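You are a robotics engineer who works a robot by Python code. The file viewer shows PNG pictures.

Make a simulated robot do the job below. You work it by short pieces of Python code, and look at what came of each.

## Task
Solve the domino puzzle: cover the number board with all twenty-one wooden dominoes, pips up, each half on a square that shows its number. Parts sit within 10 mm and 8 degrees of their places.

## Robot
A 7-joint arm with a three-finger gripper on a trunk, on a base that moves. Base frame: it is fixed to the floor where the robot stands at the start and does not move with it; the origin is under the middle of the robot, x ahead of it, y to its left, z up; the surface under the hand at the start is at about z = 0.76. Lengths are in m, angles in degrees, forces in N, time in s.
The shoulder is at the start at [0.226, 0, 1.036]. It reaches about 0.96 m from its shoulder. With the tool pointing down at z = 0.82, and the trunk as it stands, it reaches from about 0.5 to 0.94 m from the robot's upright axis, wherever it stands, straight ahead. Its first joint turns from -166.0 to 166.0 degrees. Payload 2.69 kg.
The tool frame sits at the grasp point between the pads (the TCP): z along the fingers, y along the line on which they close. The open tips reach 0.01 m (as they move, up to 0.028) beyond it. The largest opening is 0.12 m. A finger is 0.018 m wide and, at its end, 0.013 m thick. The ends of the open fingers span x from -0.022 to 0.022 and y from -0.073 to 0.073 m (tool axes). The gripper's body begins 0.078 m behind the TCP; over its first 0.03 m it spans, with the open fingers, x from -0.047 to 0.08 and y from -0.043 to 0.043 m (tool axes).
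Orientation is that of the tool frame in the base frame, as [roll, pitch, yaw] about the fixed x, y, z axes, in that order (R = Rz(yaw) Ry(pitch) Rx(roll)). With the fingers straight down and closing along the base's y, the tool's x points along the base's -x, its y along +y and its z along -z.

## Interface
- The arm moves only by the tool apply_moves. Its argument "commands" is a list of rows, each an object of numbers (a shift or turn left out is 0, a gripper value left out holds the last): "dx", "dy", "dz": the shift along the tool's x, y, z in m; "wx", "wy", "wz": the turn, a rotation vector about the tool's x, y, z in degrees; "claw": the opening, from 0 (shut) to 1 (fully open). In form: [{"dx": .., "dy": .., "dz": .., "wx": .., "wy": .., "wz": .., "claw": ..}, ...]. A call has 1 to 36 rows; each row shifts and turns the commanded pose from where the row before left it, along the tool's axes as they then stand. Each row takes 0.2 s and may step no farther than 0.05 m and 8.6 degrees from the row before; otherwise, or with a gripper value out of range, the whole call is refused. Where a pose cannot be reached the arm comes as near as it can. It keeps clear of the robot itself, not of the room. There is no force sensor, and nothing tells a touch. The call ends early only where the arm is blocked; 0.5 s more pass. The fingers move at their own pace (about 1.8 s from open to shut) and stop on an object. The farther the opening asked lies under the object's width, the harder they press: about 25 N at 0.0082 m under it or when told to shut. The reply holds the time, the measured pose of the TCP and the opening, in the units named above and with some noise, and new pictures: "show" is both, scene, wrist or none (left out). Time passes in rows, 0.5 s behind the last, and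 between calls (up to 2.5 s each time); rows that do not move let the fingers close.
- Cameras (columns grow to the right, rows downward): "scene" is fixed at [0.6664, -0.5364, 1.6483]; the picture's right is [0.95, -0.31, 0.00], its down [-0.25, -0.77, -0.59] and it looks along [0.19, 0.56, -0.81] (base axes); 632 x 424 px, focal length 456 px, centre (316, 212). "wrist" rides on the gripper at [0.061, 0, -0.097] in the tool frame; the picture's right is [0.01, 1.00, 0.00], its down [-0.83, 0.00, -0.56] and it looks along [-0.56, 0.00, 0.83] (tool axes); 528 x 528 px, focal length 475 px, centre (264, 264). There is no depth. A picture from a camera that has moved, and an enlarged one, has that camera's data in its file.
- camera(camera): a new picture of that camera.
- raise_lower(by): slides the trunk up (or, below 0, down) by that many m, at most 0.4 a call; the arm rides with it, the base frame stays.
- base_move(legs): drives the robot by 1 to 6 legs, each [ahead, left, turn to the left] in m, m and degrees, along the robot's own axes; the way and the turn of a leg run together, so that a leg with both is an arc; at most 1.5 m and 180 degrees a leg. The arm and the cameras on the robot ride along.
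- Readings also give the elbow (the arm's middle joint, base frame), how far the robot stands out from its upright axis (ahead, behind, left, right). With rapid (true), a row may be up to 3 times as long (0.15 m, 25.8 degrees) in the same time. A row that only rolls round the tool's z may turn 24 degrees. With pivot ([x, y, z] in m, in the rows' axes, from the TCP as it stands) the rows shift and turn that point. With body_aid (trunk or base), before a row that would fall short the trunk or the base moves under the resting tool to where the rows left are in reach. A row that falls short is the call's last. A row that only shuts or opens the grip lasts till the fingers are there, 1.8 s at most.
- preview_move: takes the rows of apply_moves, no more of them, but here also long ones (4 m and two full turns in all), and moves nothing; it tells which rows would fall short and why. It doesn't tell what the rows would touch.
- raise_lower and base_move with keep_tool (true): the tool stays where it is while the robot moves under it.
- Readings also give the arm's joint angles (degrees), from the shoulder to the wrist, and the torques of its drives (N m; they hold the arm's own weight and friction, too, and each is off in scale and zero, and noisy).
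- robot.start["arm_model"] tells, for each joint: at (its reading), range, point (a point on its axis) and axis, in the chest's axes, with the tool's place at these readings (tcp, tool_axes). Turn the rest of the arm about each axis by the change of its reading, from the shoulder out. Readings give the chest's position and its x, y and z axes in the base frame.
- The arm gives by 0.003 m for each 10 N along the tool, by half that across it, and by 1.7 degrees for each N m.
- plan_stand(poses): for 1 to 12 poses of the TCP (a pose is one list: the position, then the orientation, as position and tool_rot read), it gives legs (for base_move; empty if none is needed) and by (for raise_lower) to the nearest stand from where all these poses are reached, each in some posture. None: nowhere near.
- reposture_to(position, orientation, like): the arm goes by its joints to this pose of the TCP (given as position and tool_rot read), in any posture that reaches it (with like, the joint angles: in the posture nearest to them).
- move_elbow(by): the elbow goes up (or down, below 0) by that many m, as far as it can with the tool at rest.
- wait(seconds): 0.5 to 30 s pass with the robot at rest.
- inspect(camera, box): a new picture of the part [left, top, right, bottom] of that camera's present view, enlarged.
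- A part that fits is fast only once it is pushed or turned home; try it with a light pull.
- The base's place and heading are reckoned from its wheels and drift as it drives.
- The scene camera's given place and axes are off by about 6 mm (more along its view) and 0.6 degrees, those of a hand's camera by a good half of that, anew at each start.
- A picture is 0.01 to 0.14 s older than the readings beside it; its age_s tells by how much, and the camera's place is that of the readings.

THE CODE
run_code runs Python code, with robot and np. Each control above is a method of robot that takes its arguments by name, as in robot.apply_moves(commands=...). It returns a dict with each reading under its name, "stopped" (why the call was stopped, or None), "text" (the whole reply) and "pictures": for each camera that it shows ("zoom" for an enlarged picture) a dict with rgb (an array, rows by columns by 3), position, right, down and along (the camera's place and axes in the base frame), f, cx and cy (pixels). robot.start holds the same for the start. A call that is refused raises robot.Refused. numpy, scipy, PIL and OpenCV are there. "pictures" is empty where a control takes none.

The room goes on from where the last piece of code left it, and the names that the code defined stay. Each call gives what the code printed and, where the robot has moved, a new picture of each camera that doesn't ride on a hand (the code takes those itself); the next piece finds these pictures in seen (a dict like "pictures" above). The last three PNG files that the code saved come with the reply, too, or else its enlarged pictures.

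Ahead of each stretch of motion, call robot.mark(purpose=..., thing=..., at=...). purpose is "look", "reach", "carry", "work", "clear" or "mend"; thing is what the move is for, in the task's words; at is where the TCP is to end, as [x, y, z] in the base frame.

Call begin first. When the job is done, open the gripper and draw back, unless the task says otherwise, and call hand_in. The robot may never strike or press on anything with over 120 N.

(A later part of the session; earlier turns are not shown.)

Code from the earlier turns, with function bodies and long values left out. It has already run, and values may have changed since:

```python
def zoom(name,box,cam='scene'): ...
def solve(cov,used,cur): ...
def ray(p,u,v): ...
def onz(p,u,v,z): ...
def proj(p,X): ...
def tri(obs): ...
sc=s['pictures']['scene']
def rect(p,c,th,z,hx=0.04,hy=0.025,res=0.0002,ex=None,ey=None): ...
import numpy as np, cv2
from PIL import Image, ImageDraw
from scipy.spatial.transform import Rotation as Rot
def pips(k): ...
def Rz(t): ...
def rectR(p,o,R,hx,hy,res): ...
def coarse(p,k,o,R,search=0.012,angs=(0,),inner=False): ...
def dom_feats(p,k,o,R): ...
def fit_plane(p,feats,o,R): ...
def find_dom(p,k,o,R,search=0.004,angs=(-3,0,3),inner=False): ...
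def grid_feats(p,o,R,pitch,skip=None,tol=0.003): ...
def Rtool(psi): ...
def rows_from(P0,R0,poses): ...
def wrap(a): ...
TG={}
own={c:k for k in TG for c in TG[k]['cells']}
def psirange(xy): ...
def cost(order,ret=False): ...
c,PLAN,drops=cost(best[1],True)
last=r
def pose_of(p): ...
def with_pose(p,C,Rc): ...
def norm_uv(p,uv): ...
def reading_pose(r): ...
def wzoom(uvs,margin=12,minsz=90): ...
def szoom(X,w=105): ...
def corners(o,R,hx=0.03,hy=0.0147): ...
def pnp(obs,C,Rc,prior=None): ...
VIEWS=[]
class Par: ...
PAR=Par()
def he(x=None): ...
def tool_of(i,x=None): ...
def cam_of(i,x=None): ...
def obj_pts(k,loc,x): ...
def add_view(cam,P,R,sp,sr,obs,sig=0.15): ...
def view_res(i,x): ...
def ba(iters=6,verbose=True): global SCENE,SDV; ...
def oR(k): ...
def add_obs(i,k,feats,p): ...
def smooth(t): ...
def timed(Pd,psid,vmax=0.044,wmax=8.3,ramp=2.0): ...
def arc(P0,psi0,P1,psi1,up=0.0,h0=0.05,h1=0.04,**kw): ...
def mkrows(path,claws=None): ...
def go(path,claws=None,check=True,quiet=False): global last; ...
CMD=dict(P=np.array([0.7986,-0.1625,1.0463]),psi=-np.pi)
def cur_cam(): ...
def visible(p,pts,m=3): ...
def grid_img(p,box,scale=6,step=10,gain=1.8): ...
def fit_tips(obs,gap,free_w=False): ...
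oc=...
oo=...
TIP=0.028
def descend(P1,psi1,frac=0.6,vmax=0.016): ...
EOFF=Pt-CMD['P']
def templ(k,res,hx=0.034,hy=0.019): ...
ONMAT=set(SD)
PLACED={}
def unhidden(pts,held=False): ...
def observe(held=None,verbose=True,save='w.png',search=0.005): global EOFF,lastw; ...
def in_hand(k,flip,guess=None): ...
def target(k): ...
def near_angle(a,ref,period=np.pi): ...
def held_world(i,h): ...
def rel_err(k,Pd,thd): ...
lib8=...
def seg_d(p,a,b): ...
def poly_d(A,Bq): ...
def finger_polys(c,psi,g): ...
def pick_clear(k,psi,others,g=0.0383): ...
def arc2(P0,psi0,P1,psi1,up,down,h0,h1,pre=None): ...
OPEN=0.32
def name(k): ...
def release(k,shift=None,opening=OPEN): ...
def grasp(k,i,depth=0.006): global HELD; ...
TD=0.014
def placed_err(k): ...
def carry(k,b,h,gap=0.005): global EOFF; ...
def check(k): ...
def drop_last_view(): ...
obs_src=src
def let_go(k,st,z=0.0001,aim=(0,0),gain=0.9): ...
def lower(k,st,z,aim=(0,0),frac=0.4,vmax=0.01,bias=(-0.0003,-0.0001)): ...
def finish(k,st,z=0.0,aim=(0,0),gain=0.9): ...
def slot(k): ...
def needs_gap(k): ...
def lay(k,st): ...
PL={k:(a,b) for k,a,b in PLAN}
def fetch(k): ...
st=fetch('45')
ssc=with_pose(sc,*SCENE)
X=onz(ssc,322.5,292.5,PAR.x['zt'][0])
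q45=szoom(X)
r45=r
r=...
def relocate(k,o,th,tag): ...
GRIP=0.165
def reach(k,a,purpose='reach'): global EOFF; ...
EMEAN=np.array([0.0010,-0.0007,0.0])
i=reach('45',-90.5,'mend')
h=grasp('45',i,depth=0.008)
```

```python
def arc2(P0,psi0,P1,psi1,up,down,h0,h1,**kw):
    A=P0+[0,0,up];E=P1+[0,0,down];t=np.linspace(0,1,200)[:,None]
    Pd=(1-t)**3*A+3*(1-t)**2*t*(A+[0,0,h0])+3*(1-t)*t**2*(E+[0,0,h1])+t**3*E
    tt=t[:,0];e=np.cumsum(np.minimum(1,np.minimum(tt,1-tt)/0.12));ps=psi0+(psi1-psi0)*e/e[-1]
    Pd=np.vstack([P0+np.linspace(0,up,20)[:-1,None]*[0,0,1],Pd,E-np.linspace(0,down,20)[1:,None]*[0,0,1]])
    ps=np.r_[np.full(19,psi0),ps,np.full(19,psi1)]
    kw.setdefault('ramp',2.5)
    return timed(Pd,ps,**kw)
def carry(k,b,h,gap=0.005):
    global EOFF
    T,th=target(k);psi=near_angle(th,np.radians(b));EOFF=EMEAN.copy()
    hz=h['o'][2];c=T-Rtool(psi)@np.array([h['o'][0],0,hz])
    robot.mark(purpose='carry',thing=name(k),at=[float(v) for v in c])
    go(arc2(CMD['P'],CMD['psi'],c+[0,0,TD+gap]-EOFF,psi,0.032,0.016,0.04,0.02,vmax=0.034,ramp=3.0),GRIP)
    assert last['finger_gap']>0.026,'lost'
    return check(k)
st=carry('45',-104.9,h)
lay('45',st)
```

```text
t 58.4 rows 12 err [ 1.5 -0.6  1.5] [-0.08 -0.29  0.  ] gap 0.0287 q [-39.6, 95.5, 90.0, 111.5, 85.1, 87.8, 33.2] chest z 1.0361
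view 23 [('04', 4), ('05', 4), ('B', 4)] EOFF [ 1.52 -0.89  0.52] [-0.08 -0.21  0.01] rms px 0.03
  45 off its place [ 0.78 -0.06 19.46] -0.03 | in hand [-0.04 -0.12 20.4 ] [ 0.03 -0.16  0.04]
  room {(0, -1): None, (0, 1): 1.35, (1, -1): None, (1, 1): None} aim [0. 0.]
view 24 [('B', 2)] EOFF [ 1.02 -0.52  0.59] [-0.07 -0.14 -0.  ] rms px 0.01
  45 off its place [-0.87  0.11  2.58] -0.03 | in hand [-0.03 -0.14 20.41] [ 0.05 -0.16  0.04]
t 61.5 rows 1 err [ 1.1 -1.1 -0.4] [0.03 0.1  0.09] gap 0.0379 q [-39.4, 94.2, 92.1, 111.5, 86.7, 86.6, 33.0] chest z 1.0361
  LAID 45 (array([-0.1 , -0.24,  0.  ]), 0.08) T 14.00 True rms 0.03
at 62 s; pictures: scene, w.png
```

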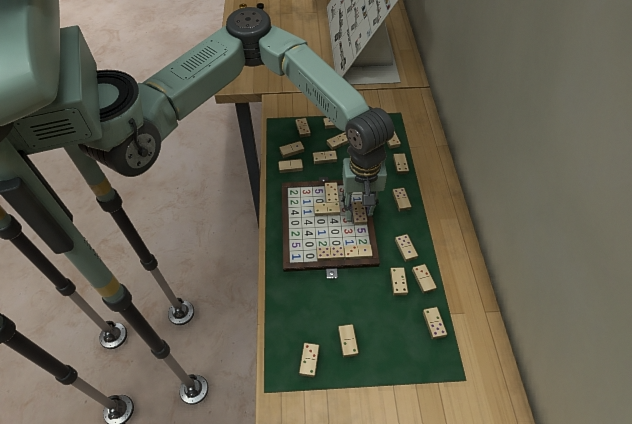

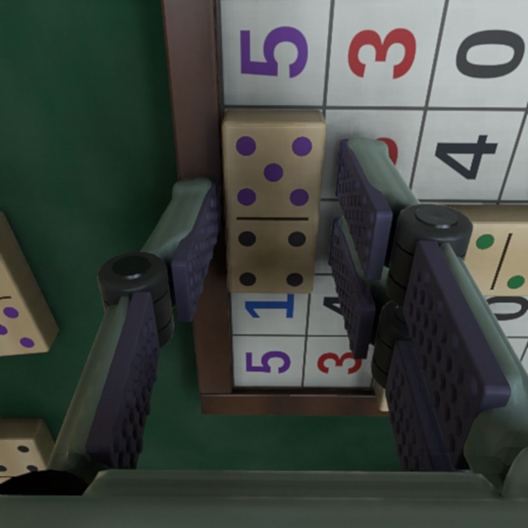

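```python
obs_src=obs_src.replace("if ok.sum()<max(2,0.6*len(ok)): continue","""for dd_ in((0.004,0),(-0.004,0),(0,0.003),(0,-0.003)): ok&=free(pts+R@[dd_[0],dd_[1],0])|(k==FOCUS)
        if ok.sum()<2: continue""")
exec(obs_src);FOCUS=None
def fetch(k):
    global FOCUS
    print('==',k);a,b=PL[k];FOCUS=k
    i=reach(k,a);h=grasp(k,i,depth=0.0062 if needs_gap(k) else 0.008);FOCUS='p'+k
    return carry(k,b,h)
lib8g=lib8[lib8.index('def grasp'):].replace("abs(h['o'][2]-0.0215)<0.003","abs(h['o'][2]-(TIP-depth))<0.002");exec(lib8g)
st=fetch('02');lay('02',st)
st=fetch('25');lay('25',st)
```

```text
== 02
t 64.1 rows 11 err [ 0.4 -3.2  0.6] [ 0.2  -0.04  0.08] gap 0.0379 q [1.8, 97.1, 92.9, 100.9, 83.6, 86.0, -2.0] chest z 1.0351
view 26 [('23', 3), ('02', 4), ('24', 2)] EOFF [ 0.82 -1.95  0.91] [ 0.16 -0.07  0.1 ] rms px 0.04
pick correction [  0.1   1.2 -26.9] -0.08 clear (np.float64(25.8), '23')
t 65.9 rows 6 err [ 0.5 -0.6 -1.1] [ 0.1  -0.02  0.06] gap 0.0288 q [1.6, 95.2, 95.3, 101.5, 85.9, 83.9, -2.3] chest z 1.0351
in hand [ 0.7  -0.09 19.04] [0.2  0.19 0.05] 4 0.04
t 69.1 rows 14 err [ 1.2 -0.  -0.2] [ 0.07 -0.12 -0.  ] gap 0.0288 q [-47.6, 95.2, 87.5, 139.4, 84.9, 87.7, 13.1] chest z 1.0364
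view 27 [('p22', 4), ('p34', 5), ('B', 7)] EOFF [ 0.72 -1.25 -0.13] [ 0.04 -0.11  0.05] rms px 0.03
  02 off its place [-0.   -0.75 18.99] -0.07 | in hand [ 0.79 -0.13 18.92] [0.48 0.3  0.12]
  room {(0, -1): 1.36, (0, 1): None, (1, -1): None, (1, 1): None} aim [0. 0.]
view 28 [('p22', 3), ('p34', 5), ('B', 5)] EOFF [ 0.31 -0.85  0.05] [ 0.02 -0.11  0.05] rms px 0.04
  02 off its place [-0.86  0.22  2.59] 0.0 | in hand [ 0.76 -0.1  18.97] [0.43 0.21 0.1 ]
t 71.6 rows 1 err [ 1.8 -0.7  0.7] [0.12 0.07 0.07] gap 0.0377 q [-47.5, 94.1, 90.6, 139.2, 87.6, 86.6, 13.4] chest z 1.0364
  LAID 02 (array([ 0.15,  0.3 , -0.01]), 0.04) T 13.99 True rms 0.05
== 25
t 74.4 rows 12 err [-0.6 -0.7 -0.2] [-0.   -0.    0.05] gap 0.0377 q [9.0, 94.2, 93.6, 63.8, 84.7, 88.7, 24.8] chest z 1.0364
view 30 [('25', 9), ('03', 5)] EOFF [-0.73 -1.54  1.48] [0.11 0.03 0.05] rms px 0.07
pick correction [  1.9   0.9 -27.5] -0.02 clear (np.float64(49.8), '03')
t 76.1 rows 6 err [ 0.3 -1.  -1.4] [-0.03 -0.2   0.07] gap 0.0287 q [8.9, 92.1, 94.9, 63.7, 86.0, 86.5, 25.1] chest z 1.0363
in hand [ 0.98 -0.13 18.24] [-0.17  0.02  0.  ] 9 0.05
t 81.8 rows 26 err [ 0.9 -1.1 -0.3] [ 0.03  0.1  -0.01] gap 0.0287 q [-31.0, 103.6, 96.6, 110.3, 79.2, 79.3, -152.5] chest z 1.0387
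view 31 [('15', 3), ('p55', 6), ('p45', 3), ('B', 4)] EOFF [ 0.61 -0.56 -0.86] [-0.02  0.18  0.03] rms px 0.03
  25 off its place [-0.66  0.02 18.07] 0.01 | in hand [ 0.98 -0.17 18.28] [-0.1  -0.05  0.02]
  room {(0, -1): None, (0, 1): 1.35, (1, -1): 2.16, (1, 1): 1.53} aim [ 0.   -0.32]
view 32 [('15', 2), ('p13', 3), ('p55', 6), ('p45', 5), ('B', 3)] EOFF [ 1.64 -0.39  0.46] [ 0.03  0.11 -0.02] rms px 0.04
  25 off its place [0.7  0.05 3.85] -0.04 | in hand [ 0.99 -0.15 18.28] [-0.13 -0.04  0.01]
Traceback (most recent call last):
  File "code33", line 12, in <module>
    st=fetch('25');lay('25',st)
                   ~~~^^^^^^^^^
  File "code29", line 42, in lay
    assert np.abs(st['e'][:2]-aim).max()<0.0015 and abs(st['h']['o'][2]-z0)<0.0006 and st['e'][2]<0.0038 and np.abs(st['h']['w']).max()<1.5
           ^^^^^^^^^^^^^^^^^^^^^^^^^^^^^^^^^^^^^^^^^^^^^^^^^^^^^^^^^^^^^^^^^^^^^^^^^^^^^^^^^^^^^^^^^^^^^^^^^^^^^^^^^^^^^^^^^^^^^^^^^^^^^^^^
AssertionError
at 83 s; pictures: scene, w.png
```

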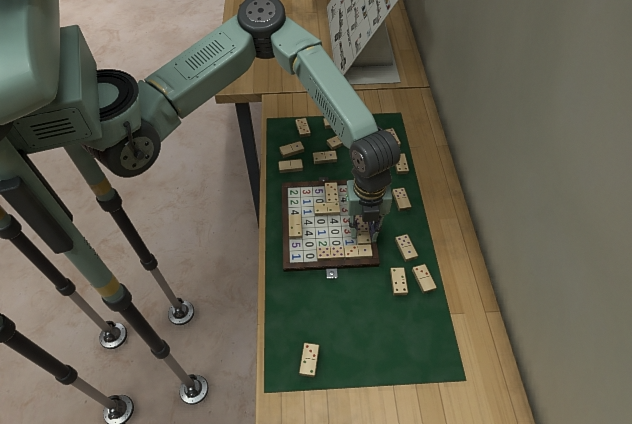

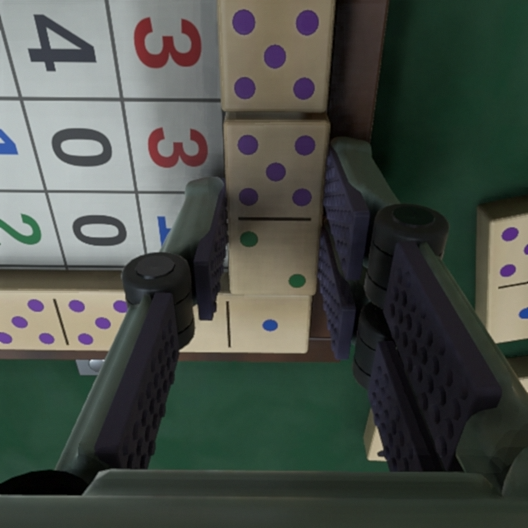

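```python
st=check('25')
finish('25',st,z=0.0005,aim=(0,-0.0003))
EMEAN=np.array([0.0008,-0.0009,0.0002]);EDOWN=np.array([0.0012,-0.0007,0.0005])
def tail(path,steps=(0.004,0.002)):
    P,ps=path[-1]
    for d in steps: P=P-[0,0,d];path.append((P,ps))
    return path
def carry(k,b,h,gap=0.004):
    global EOFF
    T,th=target(k);psi=near_angle(th,np.radians(b));EOFF=EDOWN.copy()
    hz=h['o'][2];c=T-Rtool(psi)@np.array([h['o'][0],h['o'][1],hz])
    robot.mark(purpose='carry',thing=name(k),at=[float(v) for v in c])
    go(tail(arc2(CMD['P'],CMD['psi'],c+[0,0,TD+gap+0.006]-EOFF,psi,0.032,0.014,0.04,0.02,vmax=0.034,ramp=3.0)),GRIP)
    assert last['finger_gap']>0.026,'lost'
    return check(k)
def reach(k,a,purpose='reach'):
    global EOFF
    o,R=oR(k);psi=near_angle(PAR.x[k][2],np.radians(a));EOFF=EMEAN.copy()
    robot.mark(purpose=purpose,thing=name(k),at=[float(v) for v in o+[0,0,TIP-0.007]])
    go(tail(arc2(CMD['P'],CMD['psi'],o+[0,0,TIP+0.016]-EOFF,psi,0.018,0.012,0.035,0.035)),OPEN)
    return observe()
def lower(k,st,z,aim=(0,0),frac=0.3,vmax=0.008):
    _,RB=oR('B')
    G=CMD['P']+RB@(np.array([aim[0],aim[1],z])-st['e'])
    go(descend(G,CMD['psi']-0.5*st['dth'],frac=frac,vmax=vmax),quiet=True)
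    return check(k)
def lay(k,st):
    assert not needs_gap(k)
    aim=slot(k);z0=st['h']['o'][2]
    assert np.abs(st['e'][:2]).max()<0.003 and st['e'][2]>0.0155
    zl=max(0,0.0045-(TD-(TIP+0.0003-z0)))
    st=lower(k,st,0.0025+zl,aim)
    assert np.abs(st['e'][:2]-aim).max()<0.0015 and abs(st['h']['o'][2]-z0)<0.0006 and st['e'][2]<0.0042+zl and np.abs(st['h']['w']).max()<1.5
    finish(k,st,z=zl,aim=aim)
st=fetch('35');lay('35',st)
st=fetch('12');lay('12',st)
```

```text
view 33 [('15', 2), ('p13', 3), ('p55', 6), ('p45', 5), ('B', 3)] EOFF [ 1.62 -0.38  0.46] [ 0.04  0.1  -0.03] rms px 0.04
  25 off its place [0.7  0.05 3.86] -0.04 | in hand [ 0.99 -0.14 18.29] [-0.12 -0.05  0.01]
t 84.3 rows 1 err [ 1.  -1.   1.2] [ 0.04 -0.22  0.09] gap 0.0378 q [-30.6, 102.6, 98.4, 110.6, 81.1, 77.9, -153.3] chest z 1.0387
  LAID 25 (array([-0.54, -0.29, -0.02]), 0.07) T 13.98 True rms 0.05
== 35
t 87.2 rows 13 err [-0.7 -0.6 -0.3] [ 0.09 -0.11  0.02] gap 0.0378 q [-42.8, 97.9, 99.7, 72.0, 79.5, 83.2, -114.2] chest z 1.0386
view 35 [('04', 6), ('44', 10), ('35', 10)] EOFF [ 0.19 -0.93  0.44] [ 0.08 -0.1   0.02] rms px 0.04
pick correction [  0.6   0.1 -18.3] -0.02 clear (np.float64(8.6), '44')
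t 89.0 rows 6 err [ 1.2 -0.5 -2. ] [ 0.09 -0.11  0.04] gap 0.0289 q [-42.4, 96.5, 100.8, 71.7, 80.4, 81.9, -114.2] chest z 1.0386
in hand [-0.26 -0.1  18.39] [0.14 0.25 0.05] 10 0.13
t 93.3 rows 19 err [ 0.3 -1.4 -0.4] [-0.14  0.24  0.28] gap 0.0289 q [-50.0, 98.1, 92.6, 113.6, 83.4, 84.4, -48.3] chest z 1.0383
view 36 [('p34', 2), ('p45', 4), ('B', 2)] EOFF [ 0.59 -0.93 -0.9 ] [-0.09  0.06  0.24] rms px 0.03
  35 off its place [-0.69 -0.41 16.29] 0.18 | in hand [-0.41 -0.1  18.68] [ 0.25 -0.01  0.06]
  room {(0, -1): 1.39, (0, 1): 1.41, (1, -1): None, (1, 1): 1.35} aim [0.01 0.  ]
view 37 [('p34', 3), ('p45', 2), ('B', 3)] EOFF [ 0.54 -1.01 -0.01] [-0.04  0.11  0.34] rms px 0.03
  35 off its place [-0.02 -0.1   3.51] 0.19 | in hand [-0.4  -0.1  18.68] [ 0.26 -0.01  0.06]
t 95.8 rows 1 err [ 0.6 -0.5  0.6] [ 0.19 -0.05 -0.13] gap 0.0385 q [-49.7, 97.2, 94.3, 113.6, 85.2, 83.3, -48.1] chest z 1.0383
  LAID 35 (array([-0.02, -0.61, -0.02]), -0.19) T 13.98 True rms 0.05
== 12
t 97.9 rows 9 err [ 0.4 -0.7 -1.2] [0.22 0.06 0.23] gap 0.0382 q [-67.9, 96.8, 93.1, 117.3, 85.4, 84.2, -38.1] chest z 1.0388
view 39 [('12', 5), ('14', 4), ('00', 2)] EOFF [ 0.93 -0.62 -0.41] [0.09 0.   0.2 ] rms px 0.05
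pick correction [ -0.2  -0.3 -17.4] -0.19 clear (np.float64(12.0), '14')
t 99.5 rows 5 err [ 1.1 -2.  -0.9] [ 0.22  0.06 -0.08] gap 0.0288 q [-67.6, 95.7, 95.0, 117.3, 87.3, 83.0, -37.8] chest z 1.0388
in hand [-0.   -0.15 19.22] [-0.04  0.08 -0.07] 5 0.04
t 103.2 rows 17 err [-0.  -2.1 -1.2] [-0.04  0.22 -0.03] gap 0.0288 q [-37.8, 108.5, 95.8, 127.7, 78.2, 74.3, -162.3] chest z 1.0357
view 40 [('p55', 3), ('p02', 4), ('B', 1)] EOFF [ 0.46 -1.33 -0.78] [-0.06  0.11  0.01] rms px 0.06
  12 off its place [-0.58 -0.76 16.79] 0.08 | in hand [ 0.06 -0.15 19.14] [-0.09  0.11 -0.08]
  room {(0, -1): None, (0, 1): None, (1, -1): 1.83, (1, 1): None} aim [0. 0.]
view 41 [('p55', 6), ('p02', 4), ('B', 1)] EOFF [ 0.85 -0.92  0.6 ] [-0.07  0.14  0.01] rms px 0.06
  12 off its place [0.24 0.49 3.86] 0.04 | in hand [ 0.06 -0.15 19.16] [-0.09  0.11 -0.08]
t 105.5 rows 1 err [ 1.7 -1.9  0.5] [0.05 0.19 0.01] gap 0.0382 q [-37.1, 107.5, 98.3, 127.7, 80.5, 73.1, -162.8] chest z 1.0357
  LAID 12 (array([ 0.15,  0.26, -0.03]), 0.04) T 13.97 True rms 0.08
at 106 s; pictures: scene, w.png
```

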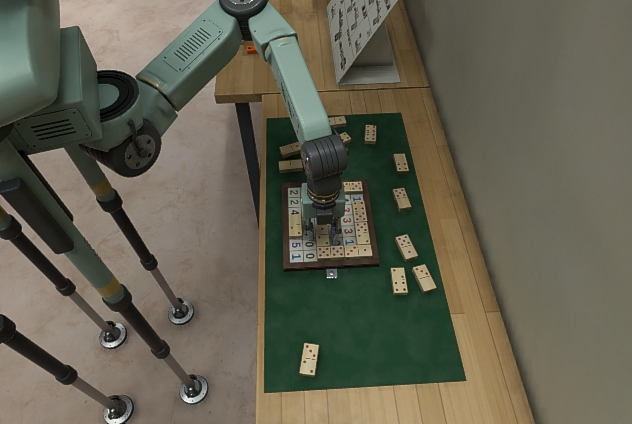

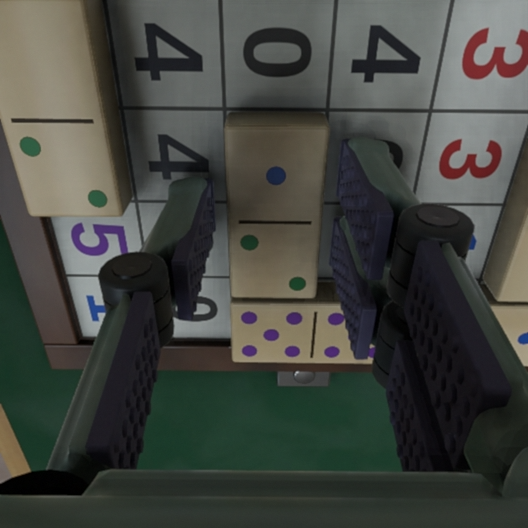

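```python
EMEAN=np.array([0.0006,-0.0009,0.0]);EDOWN=np.array([0.0008,-0.0010,-0.0003])
def fetch(k):
    global FOCUS
    print('==',k);a,b=PL[k];FOCUS=k
    i=reach(k,a);h=grasp(k,i,depth=0.0054 if needs_gap(k) else 0.0072);FOCUS='p'+k
    return carry(k,b,h)
st=fetch('03');lay('03',st)
st=fetch('15');lay('15',st)
```

```text
== 03
t 108.1 rows 11 err [ 0.6 -0.3 -0.8] [ 0.01  0.3  -0.22] gap 0.0382 q [-4.3, 101.5, 103.6, 75.5, 75.0, 80.1, -156.7] chest z 1.0357
view 43 [('03', 5), ('24', 8)] EOFF [ 1.26 -0.64 -0.67] [-0.    0.21 -0.08] rms px 0.06
pick correction [ -0.6  -0.3 -16.5] 0.06 clear (np.float64(6.9), '24')
t 109.7 rows 5 err [ 0.3 -0.1 -1.8] [ 0.01  0.4  -0.27] gap 0.0289 q [-4.1, 100.3, 104.5, 75.7, 75.9, 78.8, -157.0] chest z 1.0357
in hand [ 0.43 -0.14 20.15] [0.02 0.13 0.04] 5 0.02
t 113.8 rows 19 err [ 0.8 -1.8 -1.2] [-0.29  0.08  0.17] gap 0.0289 q [-37.6, 100.1, 92.4, 119.9, 82.3, 82.7, -66.8] chest z 1.0362
view 44 [('p13', 6), ('p34', 2), ('p45', 6), ('p02', 4), ('p25', 7), ('B', 2)] EOFF [ 0.77 -0.96 -0.05] [-0.23  0.06  0.15] rms px 0.05
  03 off its place [-0.05 -0.04 18.19] 0.16 | in hand [ 0.43 -0.14 20.21] [-0.06  0.06 -0.01]
  room {(0, -1): 1.59, (0, 1): 1.19, (1, -1): None, (1, 1): None} aim [-0.2  0. ]
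view 45 [('p13', 3), ('p22', 3), ('p45', 9), ('p02', 4), ('p25', 8), ('p12', 2), ('B', 1)] EOFF [ 0.8  -1.09 -0.41] [-0.17  0.05  0.25] rms px 0.05
  03 off its place [-0.13 -0.09  2.14] 0.17 | in hand [ 0.43 -0.15 20.23] [-0.05  0.05 -0.  ]
t 116.1 rows 1 err [ 0.6 -0.8 -0.9] [-0.1   0.03  0.26] gap 0.038 q [-37.3, 99.0, 94.7, 119.9, 84.4, 81.4, -67.0] chest z 1.0362
  LAID 03 (array([ 0.01, -0.06, -0.03]), 0.23) T 13.97 True rms 0.07
== 15
t 119.4 rows 15 err [ 1.6 -1.3 -3.2] [ 0.2 -0.   0.1] gap 0.038 q [-18.2, 94.4, 93.4, 87.5, 85.4, 86.8, 22.2] chest z 1.0362
view 47 [('15', 8), ('05', 3)] EOFF [ 1.52 -0.43 -1.41] [0.09 0.01 0.06] rms px 0.05
pick correction [ -0.9  -0.5 -15.8] -0.07 clear (np.float64(23.4), '24')
t 121.0 rows 5 err [ 1.4 -1.8 -1.1] [0.2  0.1  0.17] gap 0.0284 q [-18.1, 93.4, 94.6, 87.7, 86.4, 85.7, 21.9] chest z 1.0362
in hand [ 0.26 -0.13 20.4 ] [ 0.03  0.25 -0.06] 8 0.05
t 124.1 rows 14 err [ 0.8 -0.8 -1.7] [0.22 0.04 0.08] gap 0.0197 q [-36.0, 97.0, 89.0, 136.9, 84.4, 85.7, 4.1] chest z 1.0402
Traceback (most recent call last):
  File "code35", line 9, in <module>
    st=fetch('15');lay('15',st)
  File "code35", line 7, in fetch
    return carry(k,b,h)
  File "code34", line 15, in carry
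    assert last['finger_gap']>0.026,'lost'
           ^^^^^^^^^^^^^^^^^^^^^^^^
AssertionError: lost
at 124 s; pictures: scene, w.png
```

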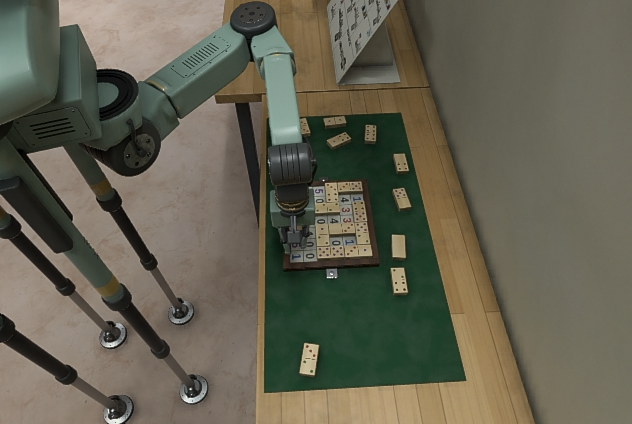

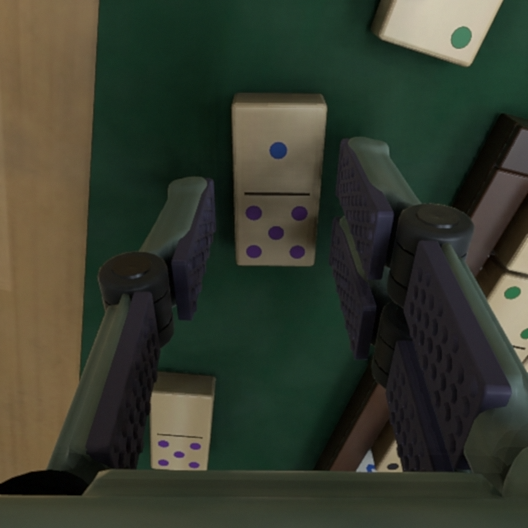

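```python
ssc=with_pose(sc,*SCENE)
X=onz(ssc,398.5,246,PAR.x['zt'][0]);q15=szoom(X,80)
Image.fromarray(q15['rgb']).save('a.png')
im,xs,ys=rectR(q15,X,Rz(np.radians(-100)),0.05,0.04,0.000125);Image.fromarray(im).save('m.png')
print(X,oR('15')[0],np.degrees(PAR.x['15'][2]))
for k in list(ONMAT)+['p'+k for k in PLACED]:
    o,R=oR(k);q=szoom(o);r=find_dom(q,k[-2:],o,R,search=0.002,angs=(0,),inner=True)
    print(k,None if r is None else ((r['o']-o)[:2]*1e3).round(1),end='; ')
print();print(last['text'])
zoom('b',[150,120,400,370],'wrist')
```

```text
[ 0.99696293 -0.09084397  0.77392706] [ 1.01395503 -0.09725603  0.77392706] 88.59550604048053
11 [-0.2 -0.1]; 23 [0. 0.]; 04 [-0.2 -0.1]; 01 None; 44 [-0. -0.]; 14 [-0.2 -0.1]; 05 [-0.  0.]; 33 [-0.4 -0.1]; 00 None; 24 [-0.1 -0. ]; p13 [0.  0.1]; p22 [-0.1  0. ]; p34 [-0.1  0. ]; p55 [0. 0.]; p45 [-0.1  0. ]; p02 None; p25 [-0.2  0.1]; p35 [0.  0.1]; p12 [0.  0.1]; p03 [-0.1  0. ]; 
time_s: 124.1
position: [0.7783, -0.0293, 0.8229]
tool_rot: [179.9, 0.2, -105.0]
finger_gap: 0.0197
joint angles: [-36.0, 97.0, 89.0, 136.9, 84.4, 85.7, 4.1]
joint torques: [-0.35, 8.29, -7.17, 0.01, 0.06, -0.09, 0.21]
elbow: [0.8127, 0.3307, 1.0841]
joints allow a turn about the tool's z of: [160.0, -180.0]
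trunk travel left (down, up): [-0.613, 0.0]
robot x, y, heading: [0.2754, 0.1529, -0.3]
stands out: [0.6, 0.306, 0.306, 0.306]
chest position: [0.4013, 0.148, 1.0402]
chest axes: [[1.0, -0.0019, 0.0], [0.0019, 1.0, 0.0], [0.0, 0.0, 1.0]]
at 124 s; pictures: a.png, m.png, b.png
```

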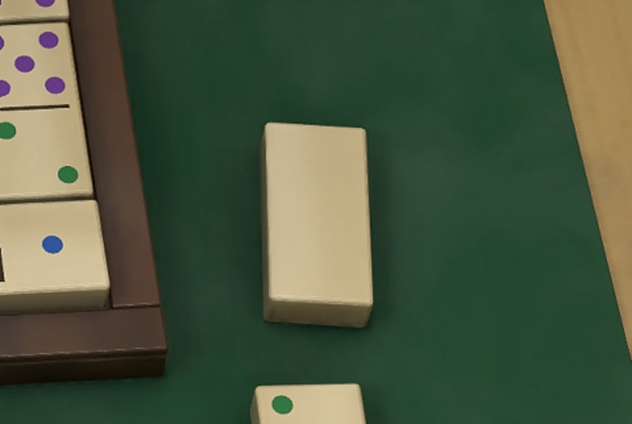

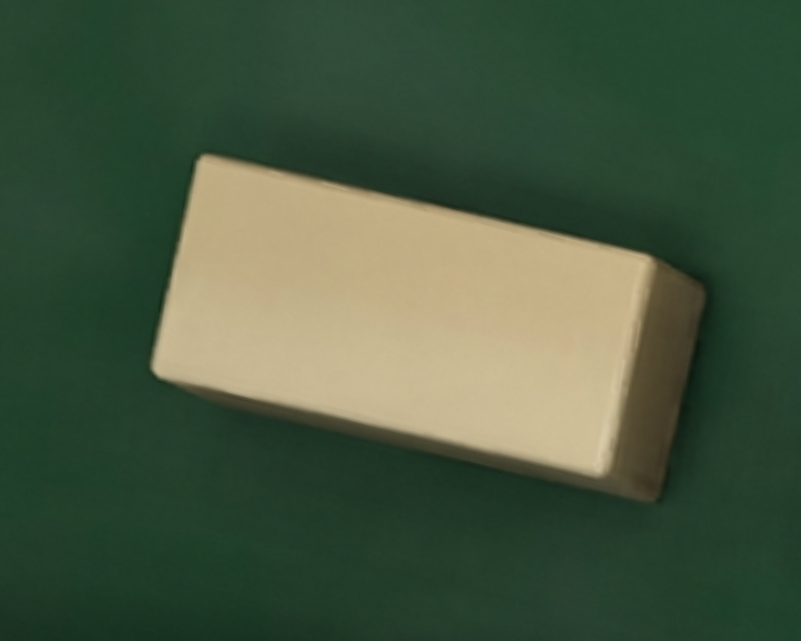

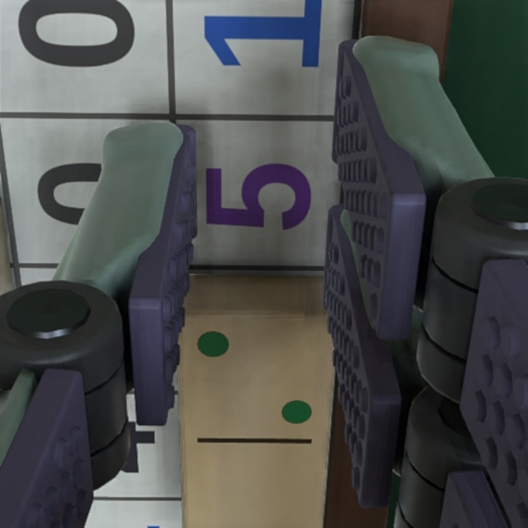

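```python
ONMAT.discard('15')
def low_path(P0,psi0,P1,psi1,zc,r0=0.016,r1=0.003,**kw):
    """up, level at height zc, a little down; rounded corners"""
    u=P1-P0;u[2]=0;L=np.linalg.norm(u);u/=L;ez=np.array([0,0,1.])
    A=np.array([P0[0],P0[1],zc]);E=np.array([P1[0],P1[1],zc]);r1=min(r1,zc-P1[2]);r0=min(r0,zc-P0[2])
    t=np.linspace(0,1,30)[:,None]
    q=lambda a,b,c:(1-t)**2*a+2*t*(1-t)*b+t**2*c
    Pd=np.vstack([P0+t*(A-r0*ez-P0),q(A-r0*ez,A,A+1.5*r0*u),A+1.5*r0*u+t*(E-0.02*u-A-1.5*r0*u),q(E-0.02*u,E,E-r1*ez),E-r1*ez+t*(P1-E+r1*ez)])
    f=np.clip((Pd-P0)@u/L,0,1)
    return timed(Pd,psi0+(psi1-psi0)*f,**kw)
def carry(k,b,h,gap=0.004):
    global EOFF
    T,th=target(k);psi=near_angle(th,np.radians(b));EOFF=EDOWN.copy()
    hz=h['o'][2];c=T-Rtool(psi)@np.array([h['o'][0],h['o'][1],hz])
    robot.mark(purpose='carry',thing=name(k),at=[float(v) for v in c])
    H=c+[0,0,TD+gap]-EOFF
    go(tail(low_path(CMD['P'],CMD['psi'],H+[0,0,0.005],psi,H[2]+0.008,vmax=0.027,ramp=3.5),(0.003,0.002)),GRIP)
    assert last['finger_gap']>0.026,'lost'
    return check(k)
st=fetch('23');lay('23',st)
```

```text
== 23
t 126.7 rows 11 err [ 1.7 -0.5 -1.6] [ 0.    0.   -0.09] gap 0.038 q [6.4, 97.5, 93.6, 108.9, 84.0, 84.1, 2.2] chest z 1.0342
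view 48 [('23', 7)] EOFF [ 1.39 -1.07 -1.04] [ 0.01  0.03 -0.11] rms px 0.05
pick correction [ -0.8   0.2 -16.1] 0.12 clear (np.float64(161.9), 'clamp')
t 128.3 rows 5 err [ 1.3 -0.6 -1.1] [0.   0.   0.29] gap 0.0287 q [6.7, 96.5, 95.3, 109.1, 85.6, 82.9, 1.2] chest z 1.0342
in hand [-0.38 -0.16 20.32] [-0.23 -0.04  0.14] 7 0.04
t 133.0 rows 22 err [-0.   0.2 -1.4] [-0.    0.    0.19] gap 0.0287 q [-64.4, 92.1, 86.7, 136.1, 86.2, 90.7, 123.1] chest z 1.0355
view 49 [('p34', 7), ('p25', 3), ('p35', 10), ('B', 1)] EOFF [ 1.35 -0.56 -0.13] [-0.05 -0.02  0.14] rms px 0.03
  23 off its place [ 0.5   0.54 18.28] -0.01 | in hand [-0.39 -0.19 20.24] [-0.23  0.07  0.15]
  room {(0, -1): 1.41, (0, 1): None, (1, -1): None, (1, 1): 1.35} aim [0. 0.]
view 50 [('p34', 7), ('p35', 5)] EOFF [ 0.99 -1.38 -0.53] [-0.02 -0.03  0.21] rms px 0.05
  23 off its place [-0.08 -0.81  2.02] 0.07 | in hand [-0.44 -0.17 20.3 ] [-0.26  0.03  0.13]
t 135.5 rows 1 err [-0.6 -2.7 -0.5] [ 0.1  -0.03  0.28] gap 0.0376 q [-64.2, 91.2, 89.5, 136.2, 88.9, 89.6, 122.8] chest z 1.0356
  LAID 23 (array([-0.32, -0.04, -0.04]), 0.14) T 13.96 True rms 0.04
at 136 s; pictures: scene, w.png
```

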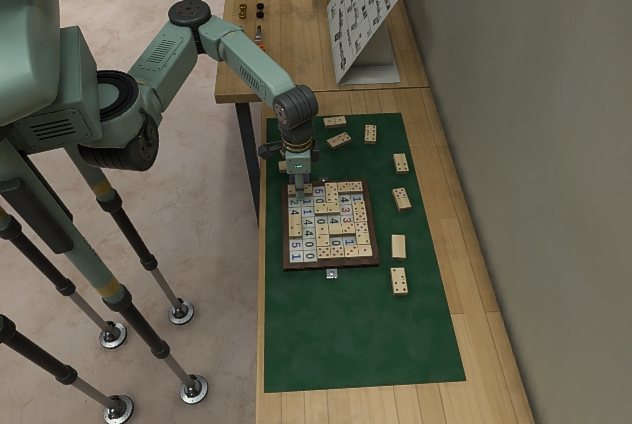

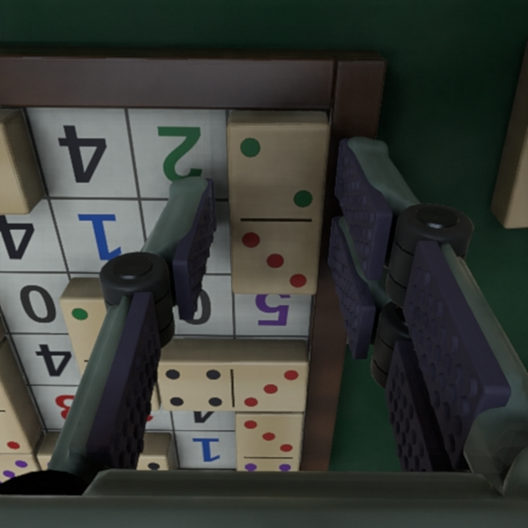

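```python
EDOWN=np.array([0.0009,-0.0009,-0.0003])
def insert(k,st):
    aim=slot(k);z0=st['h']['o'][2]
    assert np.abs(st['e'][:2]).max()<0.003 and st['e'][2]>0.0155
    zr=TIP+0.0003-z0+0.0009
    st=lower(k,st,zr+0.002,aim,frac=0.25,vmax=0.005)
    st.update(aim=aim,zr=zr)
    print('  release height %.1f'%(zr*1e3))
    assert np.abs(st['e'][:2]-aim).max()<0.0015 and abs(st['h']['o'][2]-z0)<0.0006 and st['e'][2]<zr+0.0037 and np.abs(st['h']['w']).max()<1.2
    return st
st=fetch('14');st=insert('14',st)
Image.fromarray(szoom(st['Pd'],70)['rgb']).save('a.png')
```

```text
== 14
t 138.0 rows 11 err [ 2.  -0.7 -2. ] [ 0.25  0.26 -0.11] gap 0.0381 q [-65.4, 90.8, 89.7, 104.2, 89.1, 90.4, 128.5] chest z 1.0394
view 52 [('44', 8), ('14', 7)] EOFF [ 1.14 -0.69 -1.42] [ 0.14  0.17 -0.12] rms px 0.05
pick correction [ -0.5  -0.3 -14. ] 0.12 clear (np.float64(19.8), '11')
t 139.6 rows 5 err [ 1.1 -0.2 -2.2] [0.15 0.24 0.37] gap 0.0289 q [-65.5, 89.9, 90.9, 104.4, 90.3, 89.4, 127.9] chest z 1.0394
in hand [-0.43 -0.11 22.65] [ 0.16 -0.12 -0.24] 7 0.04
t 144.9 rows 25 err [ 0.2  0.3 -1. ] [-0.12 -0.07  0.07] gap 0.0289 q [-46.7, 96.9, 91.0, 114.3, 84.1, 86.1, -52.3] chest z 1.0394
view 53 [('p34', 3), ('p45', 7), ('p35', 4), ('p23', 7), ('B', 1)] EOFF [ 0.91 -0.88 -0.1 ] [-0.14 -0.1   0.  ] rms px 0.07
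  14 off its place [ 0.1  -0.04 18.23] 0.2 | in hand [-0.41 -0.1  22.65] [ 0.22 -0.1  -0.21]
  room {(0, -1): 1.38, (0, 1): 1.4, (1, -1): 2.04, (1, 1): 1.04} aim [ 0.01 -0.5 ]
view 54 [('p34', 3), ('p45', 6), ('p35', 3), ('p23', 6), ('B', 1)] EOFF [ 0.71 -0.91 -0.27] [-0.13 -0.12  0.08] rms px 0.04
  14 off its place [-0.15 -0.52  8.39] 0.18 | in hand [-0.4  -0.12 22.62] [ 0.21 -0.1  -0.21]
  release height 6.6
at 146 s; pictures: scene, w.png, a.png
```

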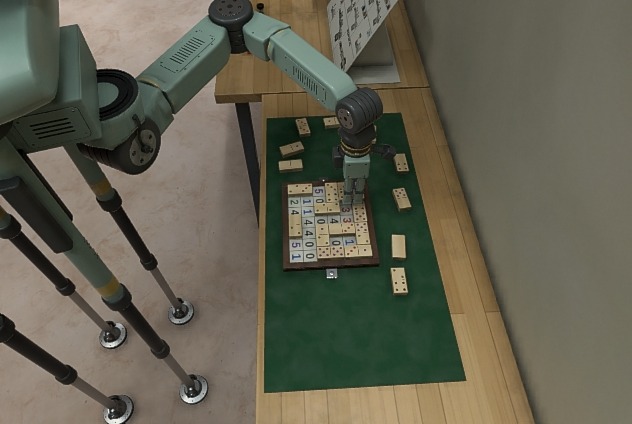

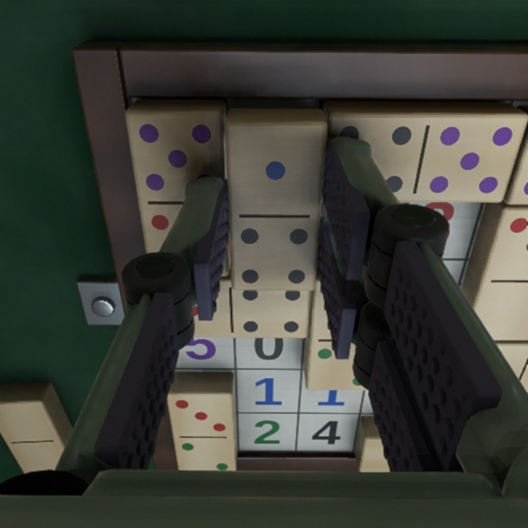

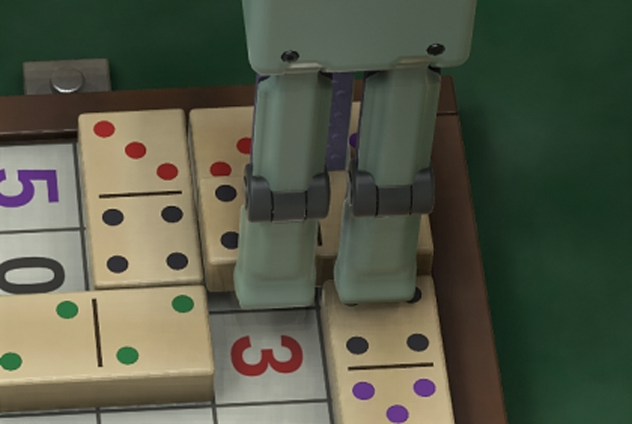

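```python
finish('14',st,z=st['zr'],aim=st['aim'],gain=0.7)
Image.fromarray(lastw['rgb']).save('a.png')
st=fetch('24');lay('24',st)
```

```text
t 147.4 rows 1 err [ 1.3 -1.1  0.5] [ 0.02 -0.32 -0.03] gap 0.0379 q [-46.5, 96.3, 92.1, 114.3, 85.4, 85.3, -52.5] chest z 1.0394
  LAID 14 (array([ 0.2 , -1.27, -0.04]), -0.09) T 13.96 True rms 0.61
Traceback (most recent call last):
  File "code39", line 2, in <module>
    finish('14',st,z=st['zr'],aim=st['aim'],gain=0.7)
    ~~~~~~^^^^^^^^^^^^^^^^^^^^^^^^^^^^^^^^^^^^^^^^^^^
  File "code29", line 13, in finish
    assert 'p'+k in VIEWS[i]['g'] and np.abs(placed_err(k)[0][:2]).max()<1.8 and np.sqrt(np.mean(view_res(i,PAR.x)**2))*0.1<0.25
           ^^^^^^^^^^^^^^^^^^^^^^^^^^^^^^^^^^^^^^^^^^^^^^^^^^^^^^^^^^^^^^^^^^^^^^^^^^^^^^^^^^^^^^^^^^^^^^^^^^^^^^^^^^^^^^^^^^^^^
AssertionError
at 147 s; pictures: scene, w.png
```

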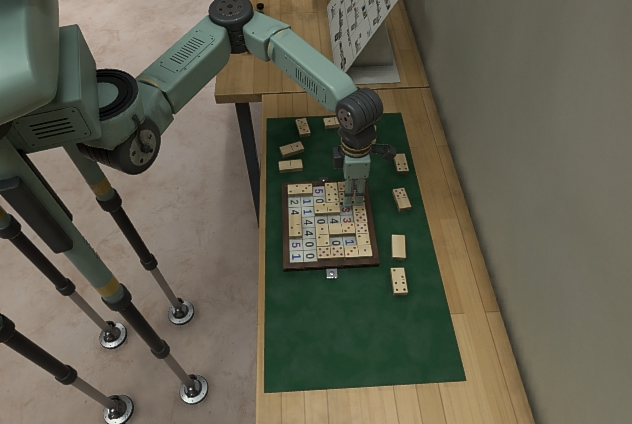

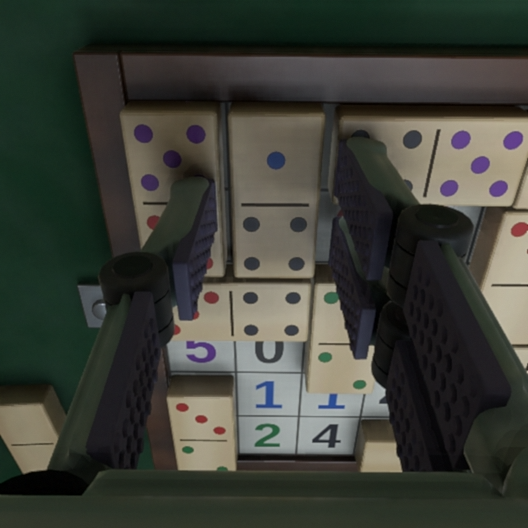

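```python
drop_last_view();ba(3,False)
def scene_pose(k,search=0.004):
    o,R=oR(k);q=szoom(o);r=find_dom(q,k[-2:],o,R,search=search,angs=(-3,0,3),inner=True)
    return r
_,RB=oR('B')
for k in PLACED:
    r=scene_pose('p'+k)
    print(k,None if r is None else ((RB.T@(r['o']-oR('p'+k)[0]))[:2]*1e3).round(2),None if r is None else (round(np.degrees(wrap(r['th']-PAR.x['p'+k][2])),2),len(r['f']),round(r['rms']*1e3,2),round(r['score'],2)))
Image.fromarray(szoom(st['Pd'],70)['rgb']).save('a.png')
zoom('b',[110,90,410,390],'wrist')
print(last['joint torques'])
```

```text
13 [-0.   -0.41] (np.float64(-0.06), 6, 0.03, 0.95)
22 [-0.07  0.01] (np.float64(-0.03), 6, 0.02, 0.94)
34 [-0.07 -0.02] (np.float64(-0.04), 9, 0.03, 0.94)
55 [-0.    0.03] (np.float64(-0.01), 12, 0.02, 0.98)
45 [ 0.09 -3.1 ] (np.float64(-0.0), 9, 0.02, 0.58)
02 [0.  0.1] (np.float64(-0.05), 4, 0.02, 0.94)
25 [-0.09 -1.77] (np.float64(-0.05), 9, 0.02, 0.96)
35 [0.92 1.91] (np.float64(0.83), 2, 0.07, 0.32)
12 [-0.    0.07] (np.float64(0.01), 5, 0.02, 0.96)
03 [-0.09  0.  ] (np.float64(0.02), 5, 0.02, 0.95)
23 [0.03 0.02] (np.float64(-0.01), 7, 0.02, 0.95)
14 [ 0.94 -0.85] (np.float64(-0.23), 2, 0.02, 0.27)
[-0.21, 9.77, -7.46, -0.18, 0.02, -0.06, 0.3]
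at 147 s; pictures: a.png, b.png
```

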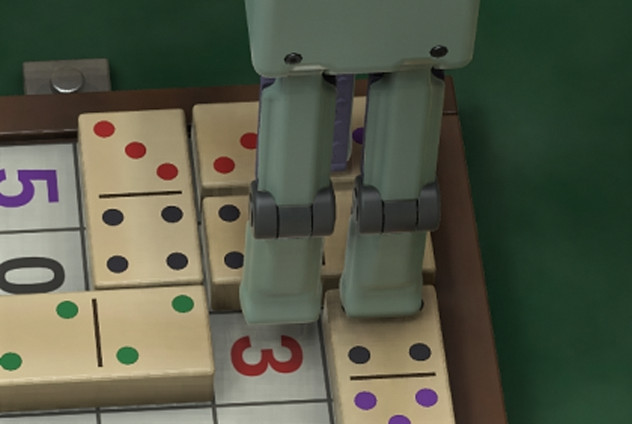

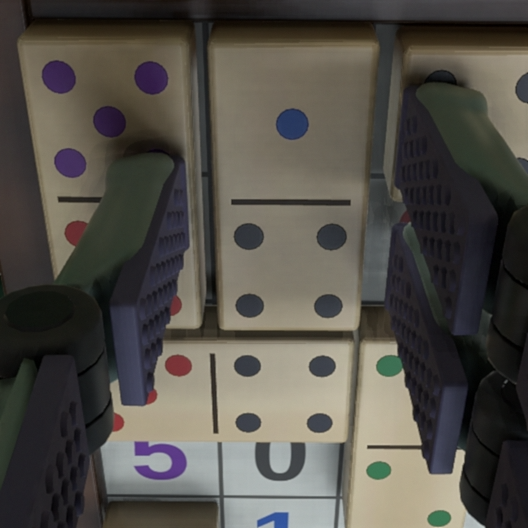

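```python
NOLD=[0]
def rekey(k,o,th):
    NOLD[0]+=1;old='p%d_%s'%(NOLD[0],k[-2:]);PAR.x[old]=PAR.x[k].copy();PAR.prior[old]=PAR.prior[k];used=False
    for v in VIEWS:
        if k in v['g']: v['g'][old]=v['g'].pop(k)
    PAR.add(k,[o[0],o[1],th],[0.003,0.003,0.05])
for k,d in (('45',(0.09,-3.1)),('25',(-0.09,-1.77)),('13',(0,-0.41)),('35',(0.7,1.8)),('14',(0.3,0))):
    o,R=oR('p'+k);rekey('p'+k,o+RB@np.array([*d,0])*1e-3,PAR.x['p'+k][2])
i=observe()
for k in ('45','35','14','25'): print(k,placed_err(k))
Pt,Rt=tool_of(i);print('TCP above the tops',(Pt[2]-PAR.x['zp'][0])*1e3,'commanded+prior EOFF',(CMD['P'][2]-0.00027-PAR.x['zp'][0])*1e3)
print('zp-zb',PAR.x['zp']-PAR.x['zb'],'he',he()[0]*1e3,'pitch',PAR.x['pitch'],PAR.x['ds'],PAR.x['f'])
t0,Rh=he()
print(fit_tips(oc,0.0383),fit_tips(oo,0.1197))
for j in range(len(VIEWS)-3,len(VIEWS)): print(j,tool_of(j)[0],np.degrees(Rot.from_matrix(tool_of(j)[1]@Rtool(CMD['psi']).T).as_rotvec()).round(2))
```

```text
view 55 [('p34', 5), ('p45', 6), ('p35', 3), ('p23', 6), ('p14', 7), ('B', 1)] EOFF [ 1.59 -1.07  0.9 ] [-0.02 -0.29  0.1 ] rms px 0.04
45 (array([ 0.16, -3.26, -0.04]), 0.06)
35 (array([ 1.11,  1.08, -0.04]), 0.02)
14 (array([ 0.98, -0.71, -0.04]), 0.28)
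25 (array([-0.63, -2.07, -0.04]), 0.06)
TCP above the tops 30.40271637779646 commanded+prior EOFF 29.2377108972538
zp-zb [0.01395886] he [  68.87570731   -3.41031704 -107.80579579] pitch [0.03000095] [0.99980975] [0.99996414 1.00040752]
(array([  68.51,   -3.29, -135.86]), array([ 0. ,  0.4, -0.2, -0. ,  0.3, -0.2, -0.1,  0. ,  0.2,  0.4, -0.2, -0.6])) (array([  68.53,   -3.42, -117.86]), array([-0.2,  0.5,  0.1, -1.3,  0.6,  0.5, -0. , -0.8, -0.3,  1. , -0.3,  0.1]))
53 [0.94409779 0.0652333  0.82678639] [-0.14 -0.09  0.1 ]
54 [0.94371271 0.06483429 0.81694037] [-0.12 -0.12  0.08]
55 [0.94472656 0.06465553 0.81628083] [-0.02 -0.29  0.1 ]
at 147 s; pictures: w.png
```

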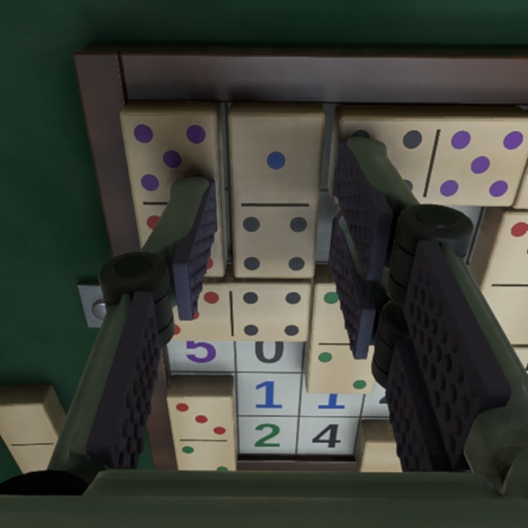

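```python
TIPC=0.0307
def fetch(k):
    global FOCUS
    print('==',k);a,b=PL[k];FOCUS=k
    i=reach(k,a);h=grasp(k,i,depth=0.0034 if needs_gap(k) else 0.0048);FOCUS='p'+k
    return carry(k,b,h)
def lay(k,st):
    assert not needs_gap(k)
    aim=slot(k);z0=st['h']['o'][2]
    assert np.abs(st['e'][:2]).max()<0.003 and st['e'][2]>0.0155
    zl=max(0,0.006-(TD-(TIPC-z0)))
    st=lower(k,st,0.0025+zl,aim)
    assert np.abs(st['e'][:2]-aim).max()<0.0015 and abs(st['h']['o'][2]-z0)<0.0006 and st['e'][2]<0.0042+zl and np.abs(st['h']['w']).max()<1.5
    finish(k,st,z=zl,aim=aim)
def insert(k,st):
    aim=slot(k);z0=st['h']['o'][2]
    assert np.abs(st['e'][:2]).max()<0.003 and st['e'][2]>0.0155
    zr=TIPC-z0+0.0012
    st=lower(k,st,zr+0.0015,aim,frac=0.25,vmax=0.005)
    st.update(aim=aim,zr=zr)
    print('  release height %.1f'%(zr*1e3))
    assert np.abs(st['e'][:2]-aim).max()<0.0015 and abs(st['h']['o'][2]-z0)<0.0006 and st['e'][2]<zr+0.0032 and np.abs(st['h']['w']).max()<1.2
    return st
def resurvey(keys=None):
    _,RB=oR('B');out=[]
    for k in keys or PLACED:
        r=scene_pose('p'+k)
        if r is None or r['score']<0.8 or len(r['f'])<len(pips(k))+2: out.append(k+':hidden');continue
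        d=RB.T@(r['o']-oR('p'+k)[0]);dt=wrap(r['th']-PAR.x['p'+k][2])
        if np.linalg.norm(d)>0.00035 or abs(dt)>np.radians(0.6):
            rekey('p'+k,r['o'],r['th']);PAR.prior['p'+k]=(PAR.x['p'+k].copy(),np.array([0.0002,0.0002,0.003]));out.append('%s moved %s'%(k,(d[:2]*1e3).round(2)))
    print('  survey',out)
k='24';print('==',k);a,b=PL[k];FOCUS=k
i=reach(k,a)
resurvey()
h=grasp(k,i,depth=0.0048);FOCUS='p'+k
st=carry(k,b,h);lay(k,st)
```

```text
== 24
t 151.1 rows 17 err [ 1.8 -1.2 -2.6] [ 0.07 -0.12  0.22] gap 0.0379 q [-10.4, 92.9, 91.8, 89.6, 87.1, 88.4, 27.6] chest z 1.0371
view 56 [('24', 8)] EOFF [ 0.82 -1.22 -0.69] [ 0.06 -0.03  0.11] rms px 0.05
  survey []
pick correction [ -0.2   0.3 -14.1] -0.09 clear (np.float64(17.6), 'B')
t 152.7 rows 5 err [ 0.5 -0.6 -1.1] [ 0.1  -0.03  0.31] gap 0.0287 q [-10.4, 92.0, 92.8, 89.6, 88.0, 87.4, 27.6] chest z 1.0371
in hand [ 0.77 -0.1  22.87] [ 0.41  0.12 -0.05] 8 0.05
t 156.6 rows 18 err [ 0.9 -0.9 -1. ] [-0.12 -0.07 -0.14] gap 0.0287 q [-58.8, 93.1, 86.7, 139.5, 85.4, 89.7, 24.3] chest z 1.0389
view 57 [('00', 2), ('p22', 4), ('p34', 6)] EOFF [ 1.31 -0.88 -0.74] [-0.06 -0.   -0.12] rms px 0.06
  24 off its place [ 0.43  0.11 17.55] -0.09 | in hand [ 0.76 -0.11 22.89] [ 0.46  0.12 -0.04]
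  room {(0, -1): 1.35, (0, 1): None, (1, -1): 1.47, (1, 1): 1.75} aim [0.   0.14]
view 58 [('p22', 2), ('p34', 4), ('p23', 3)] EOFF [ 0.89 -1.41 -1.24] [-0.06  0.06 -0.19] rms px 0.04
  24 off its place [-0.3  -0.53  2.02] -0.11 | in hand [ 0.78 -0.11 22.88] [ 0.53  0.1  -0.04]
t 159.1 rows 1 err [ 1.1 -1.8 -1.2] [ 0.    0.   -0.18] gap 0.0377 q [-58.6, 92.2, 89.7, 139.6, 88.3, 88.6, 24.1] chest z 1.0388
  LAID 24 (array([ 0.17,  0.07, -0.04]), -0.04) T 13.96 True rms 0.05
at 159 s; pictures: scene, w.png
```

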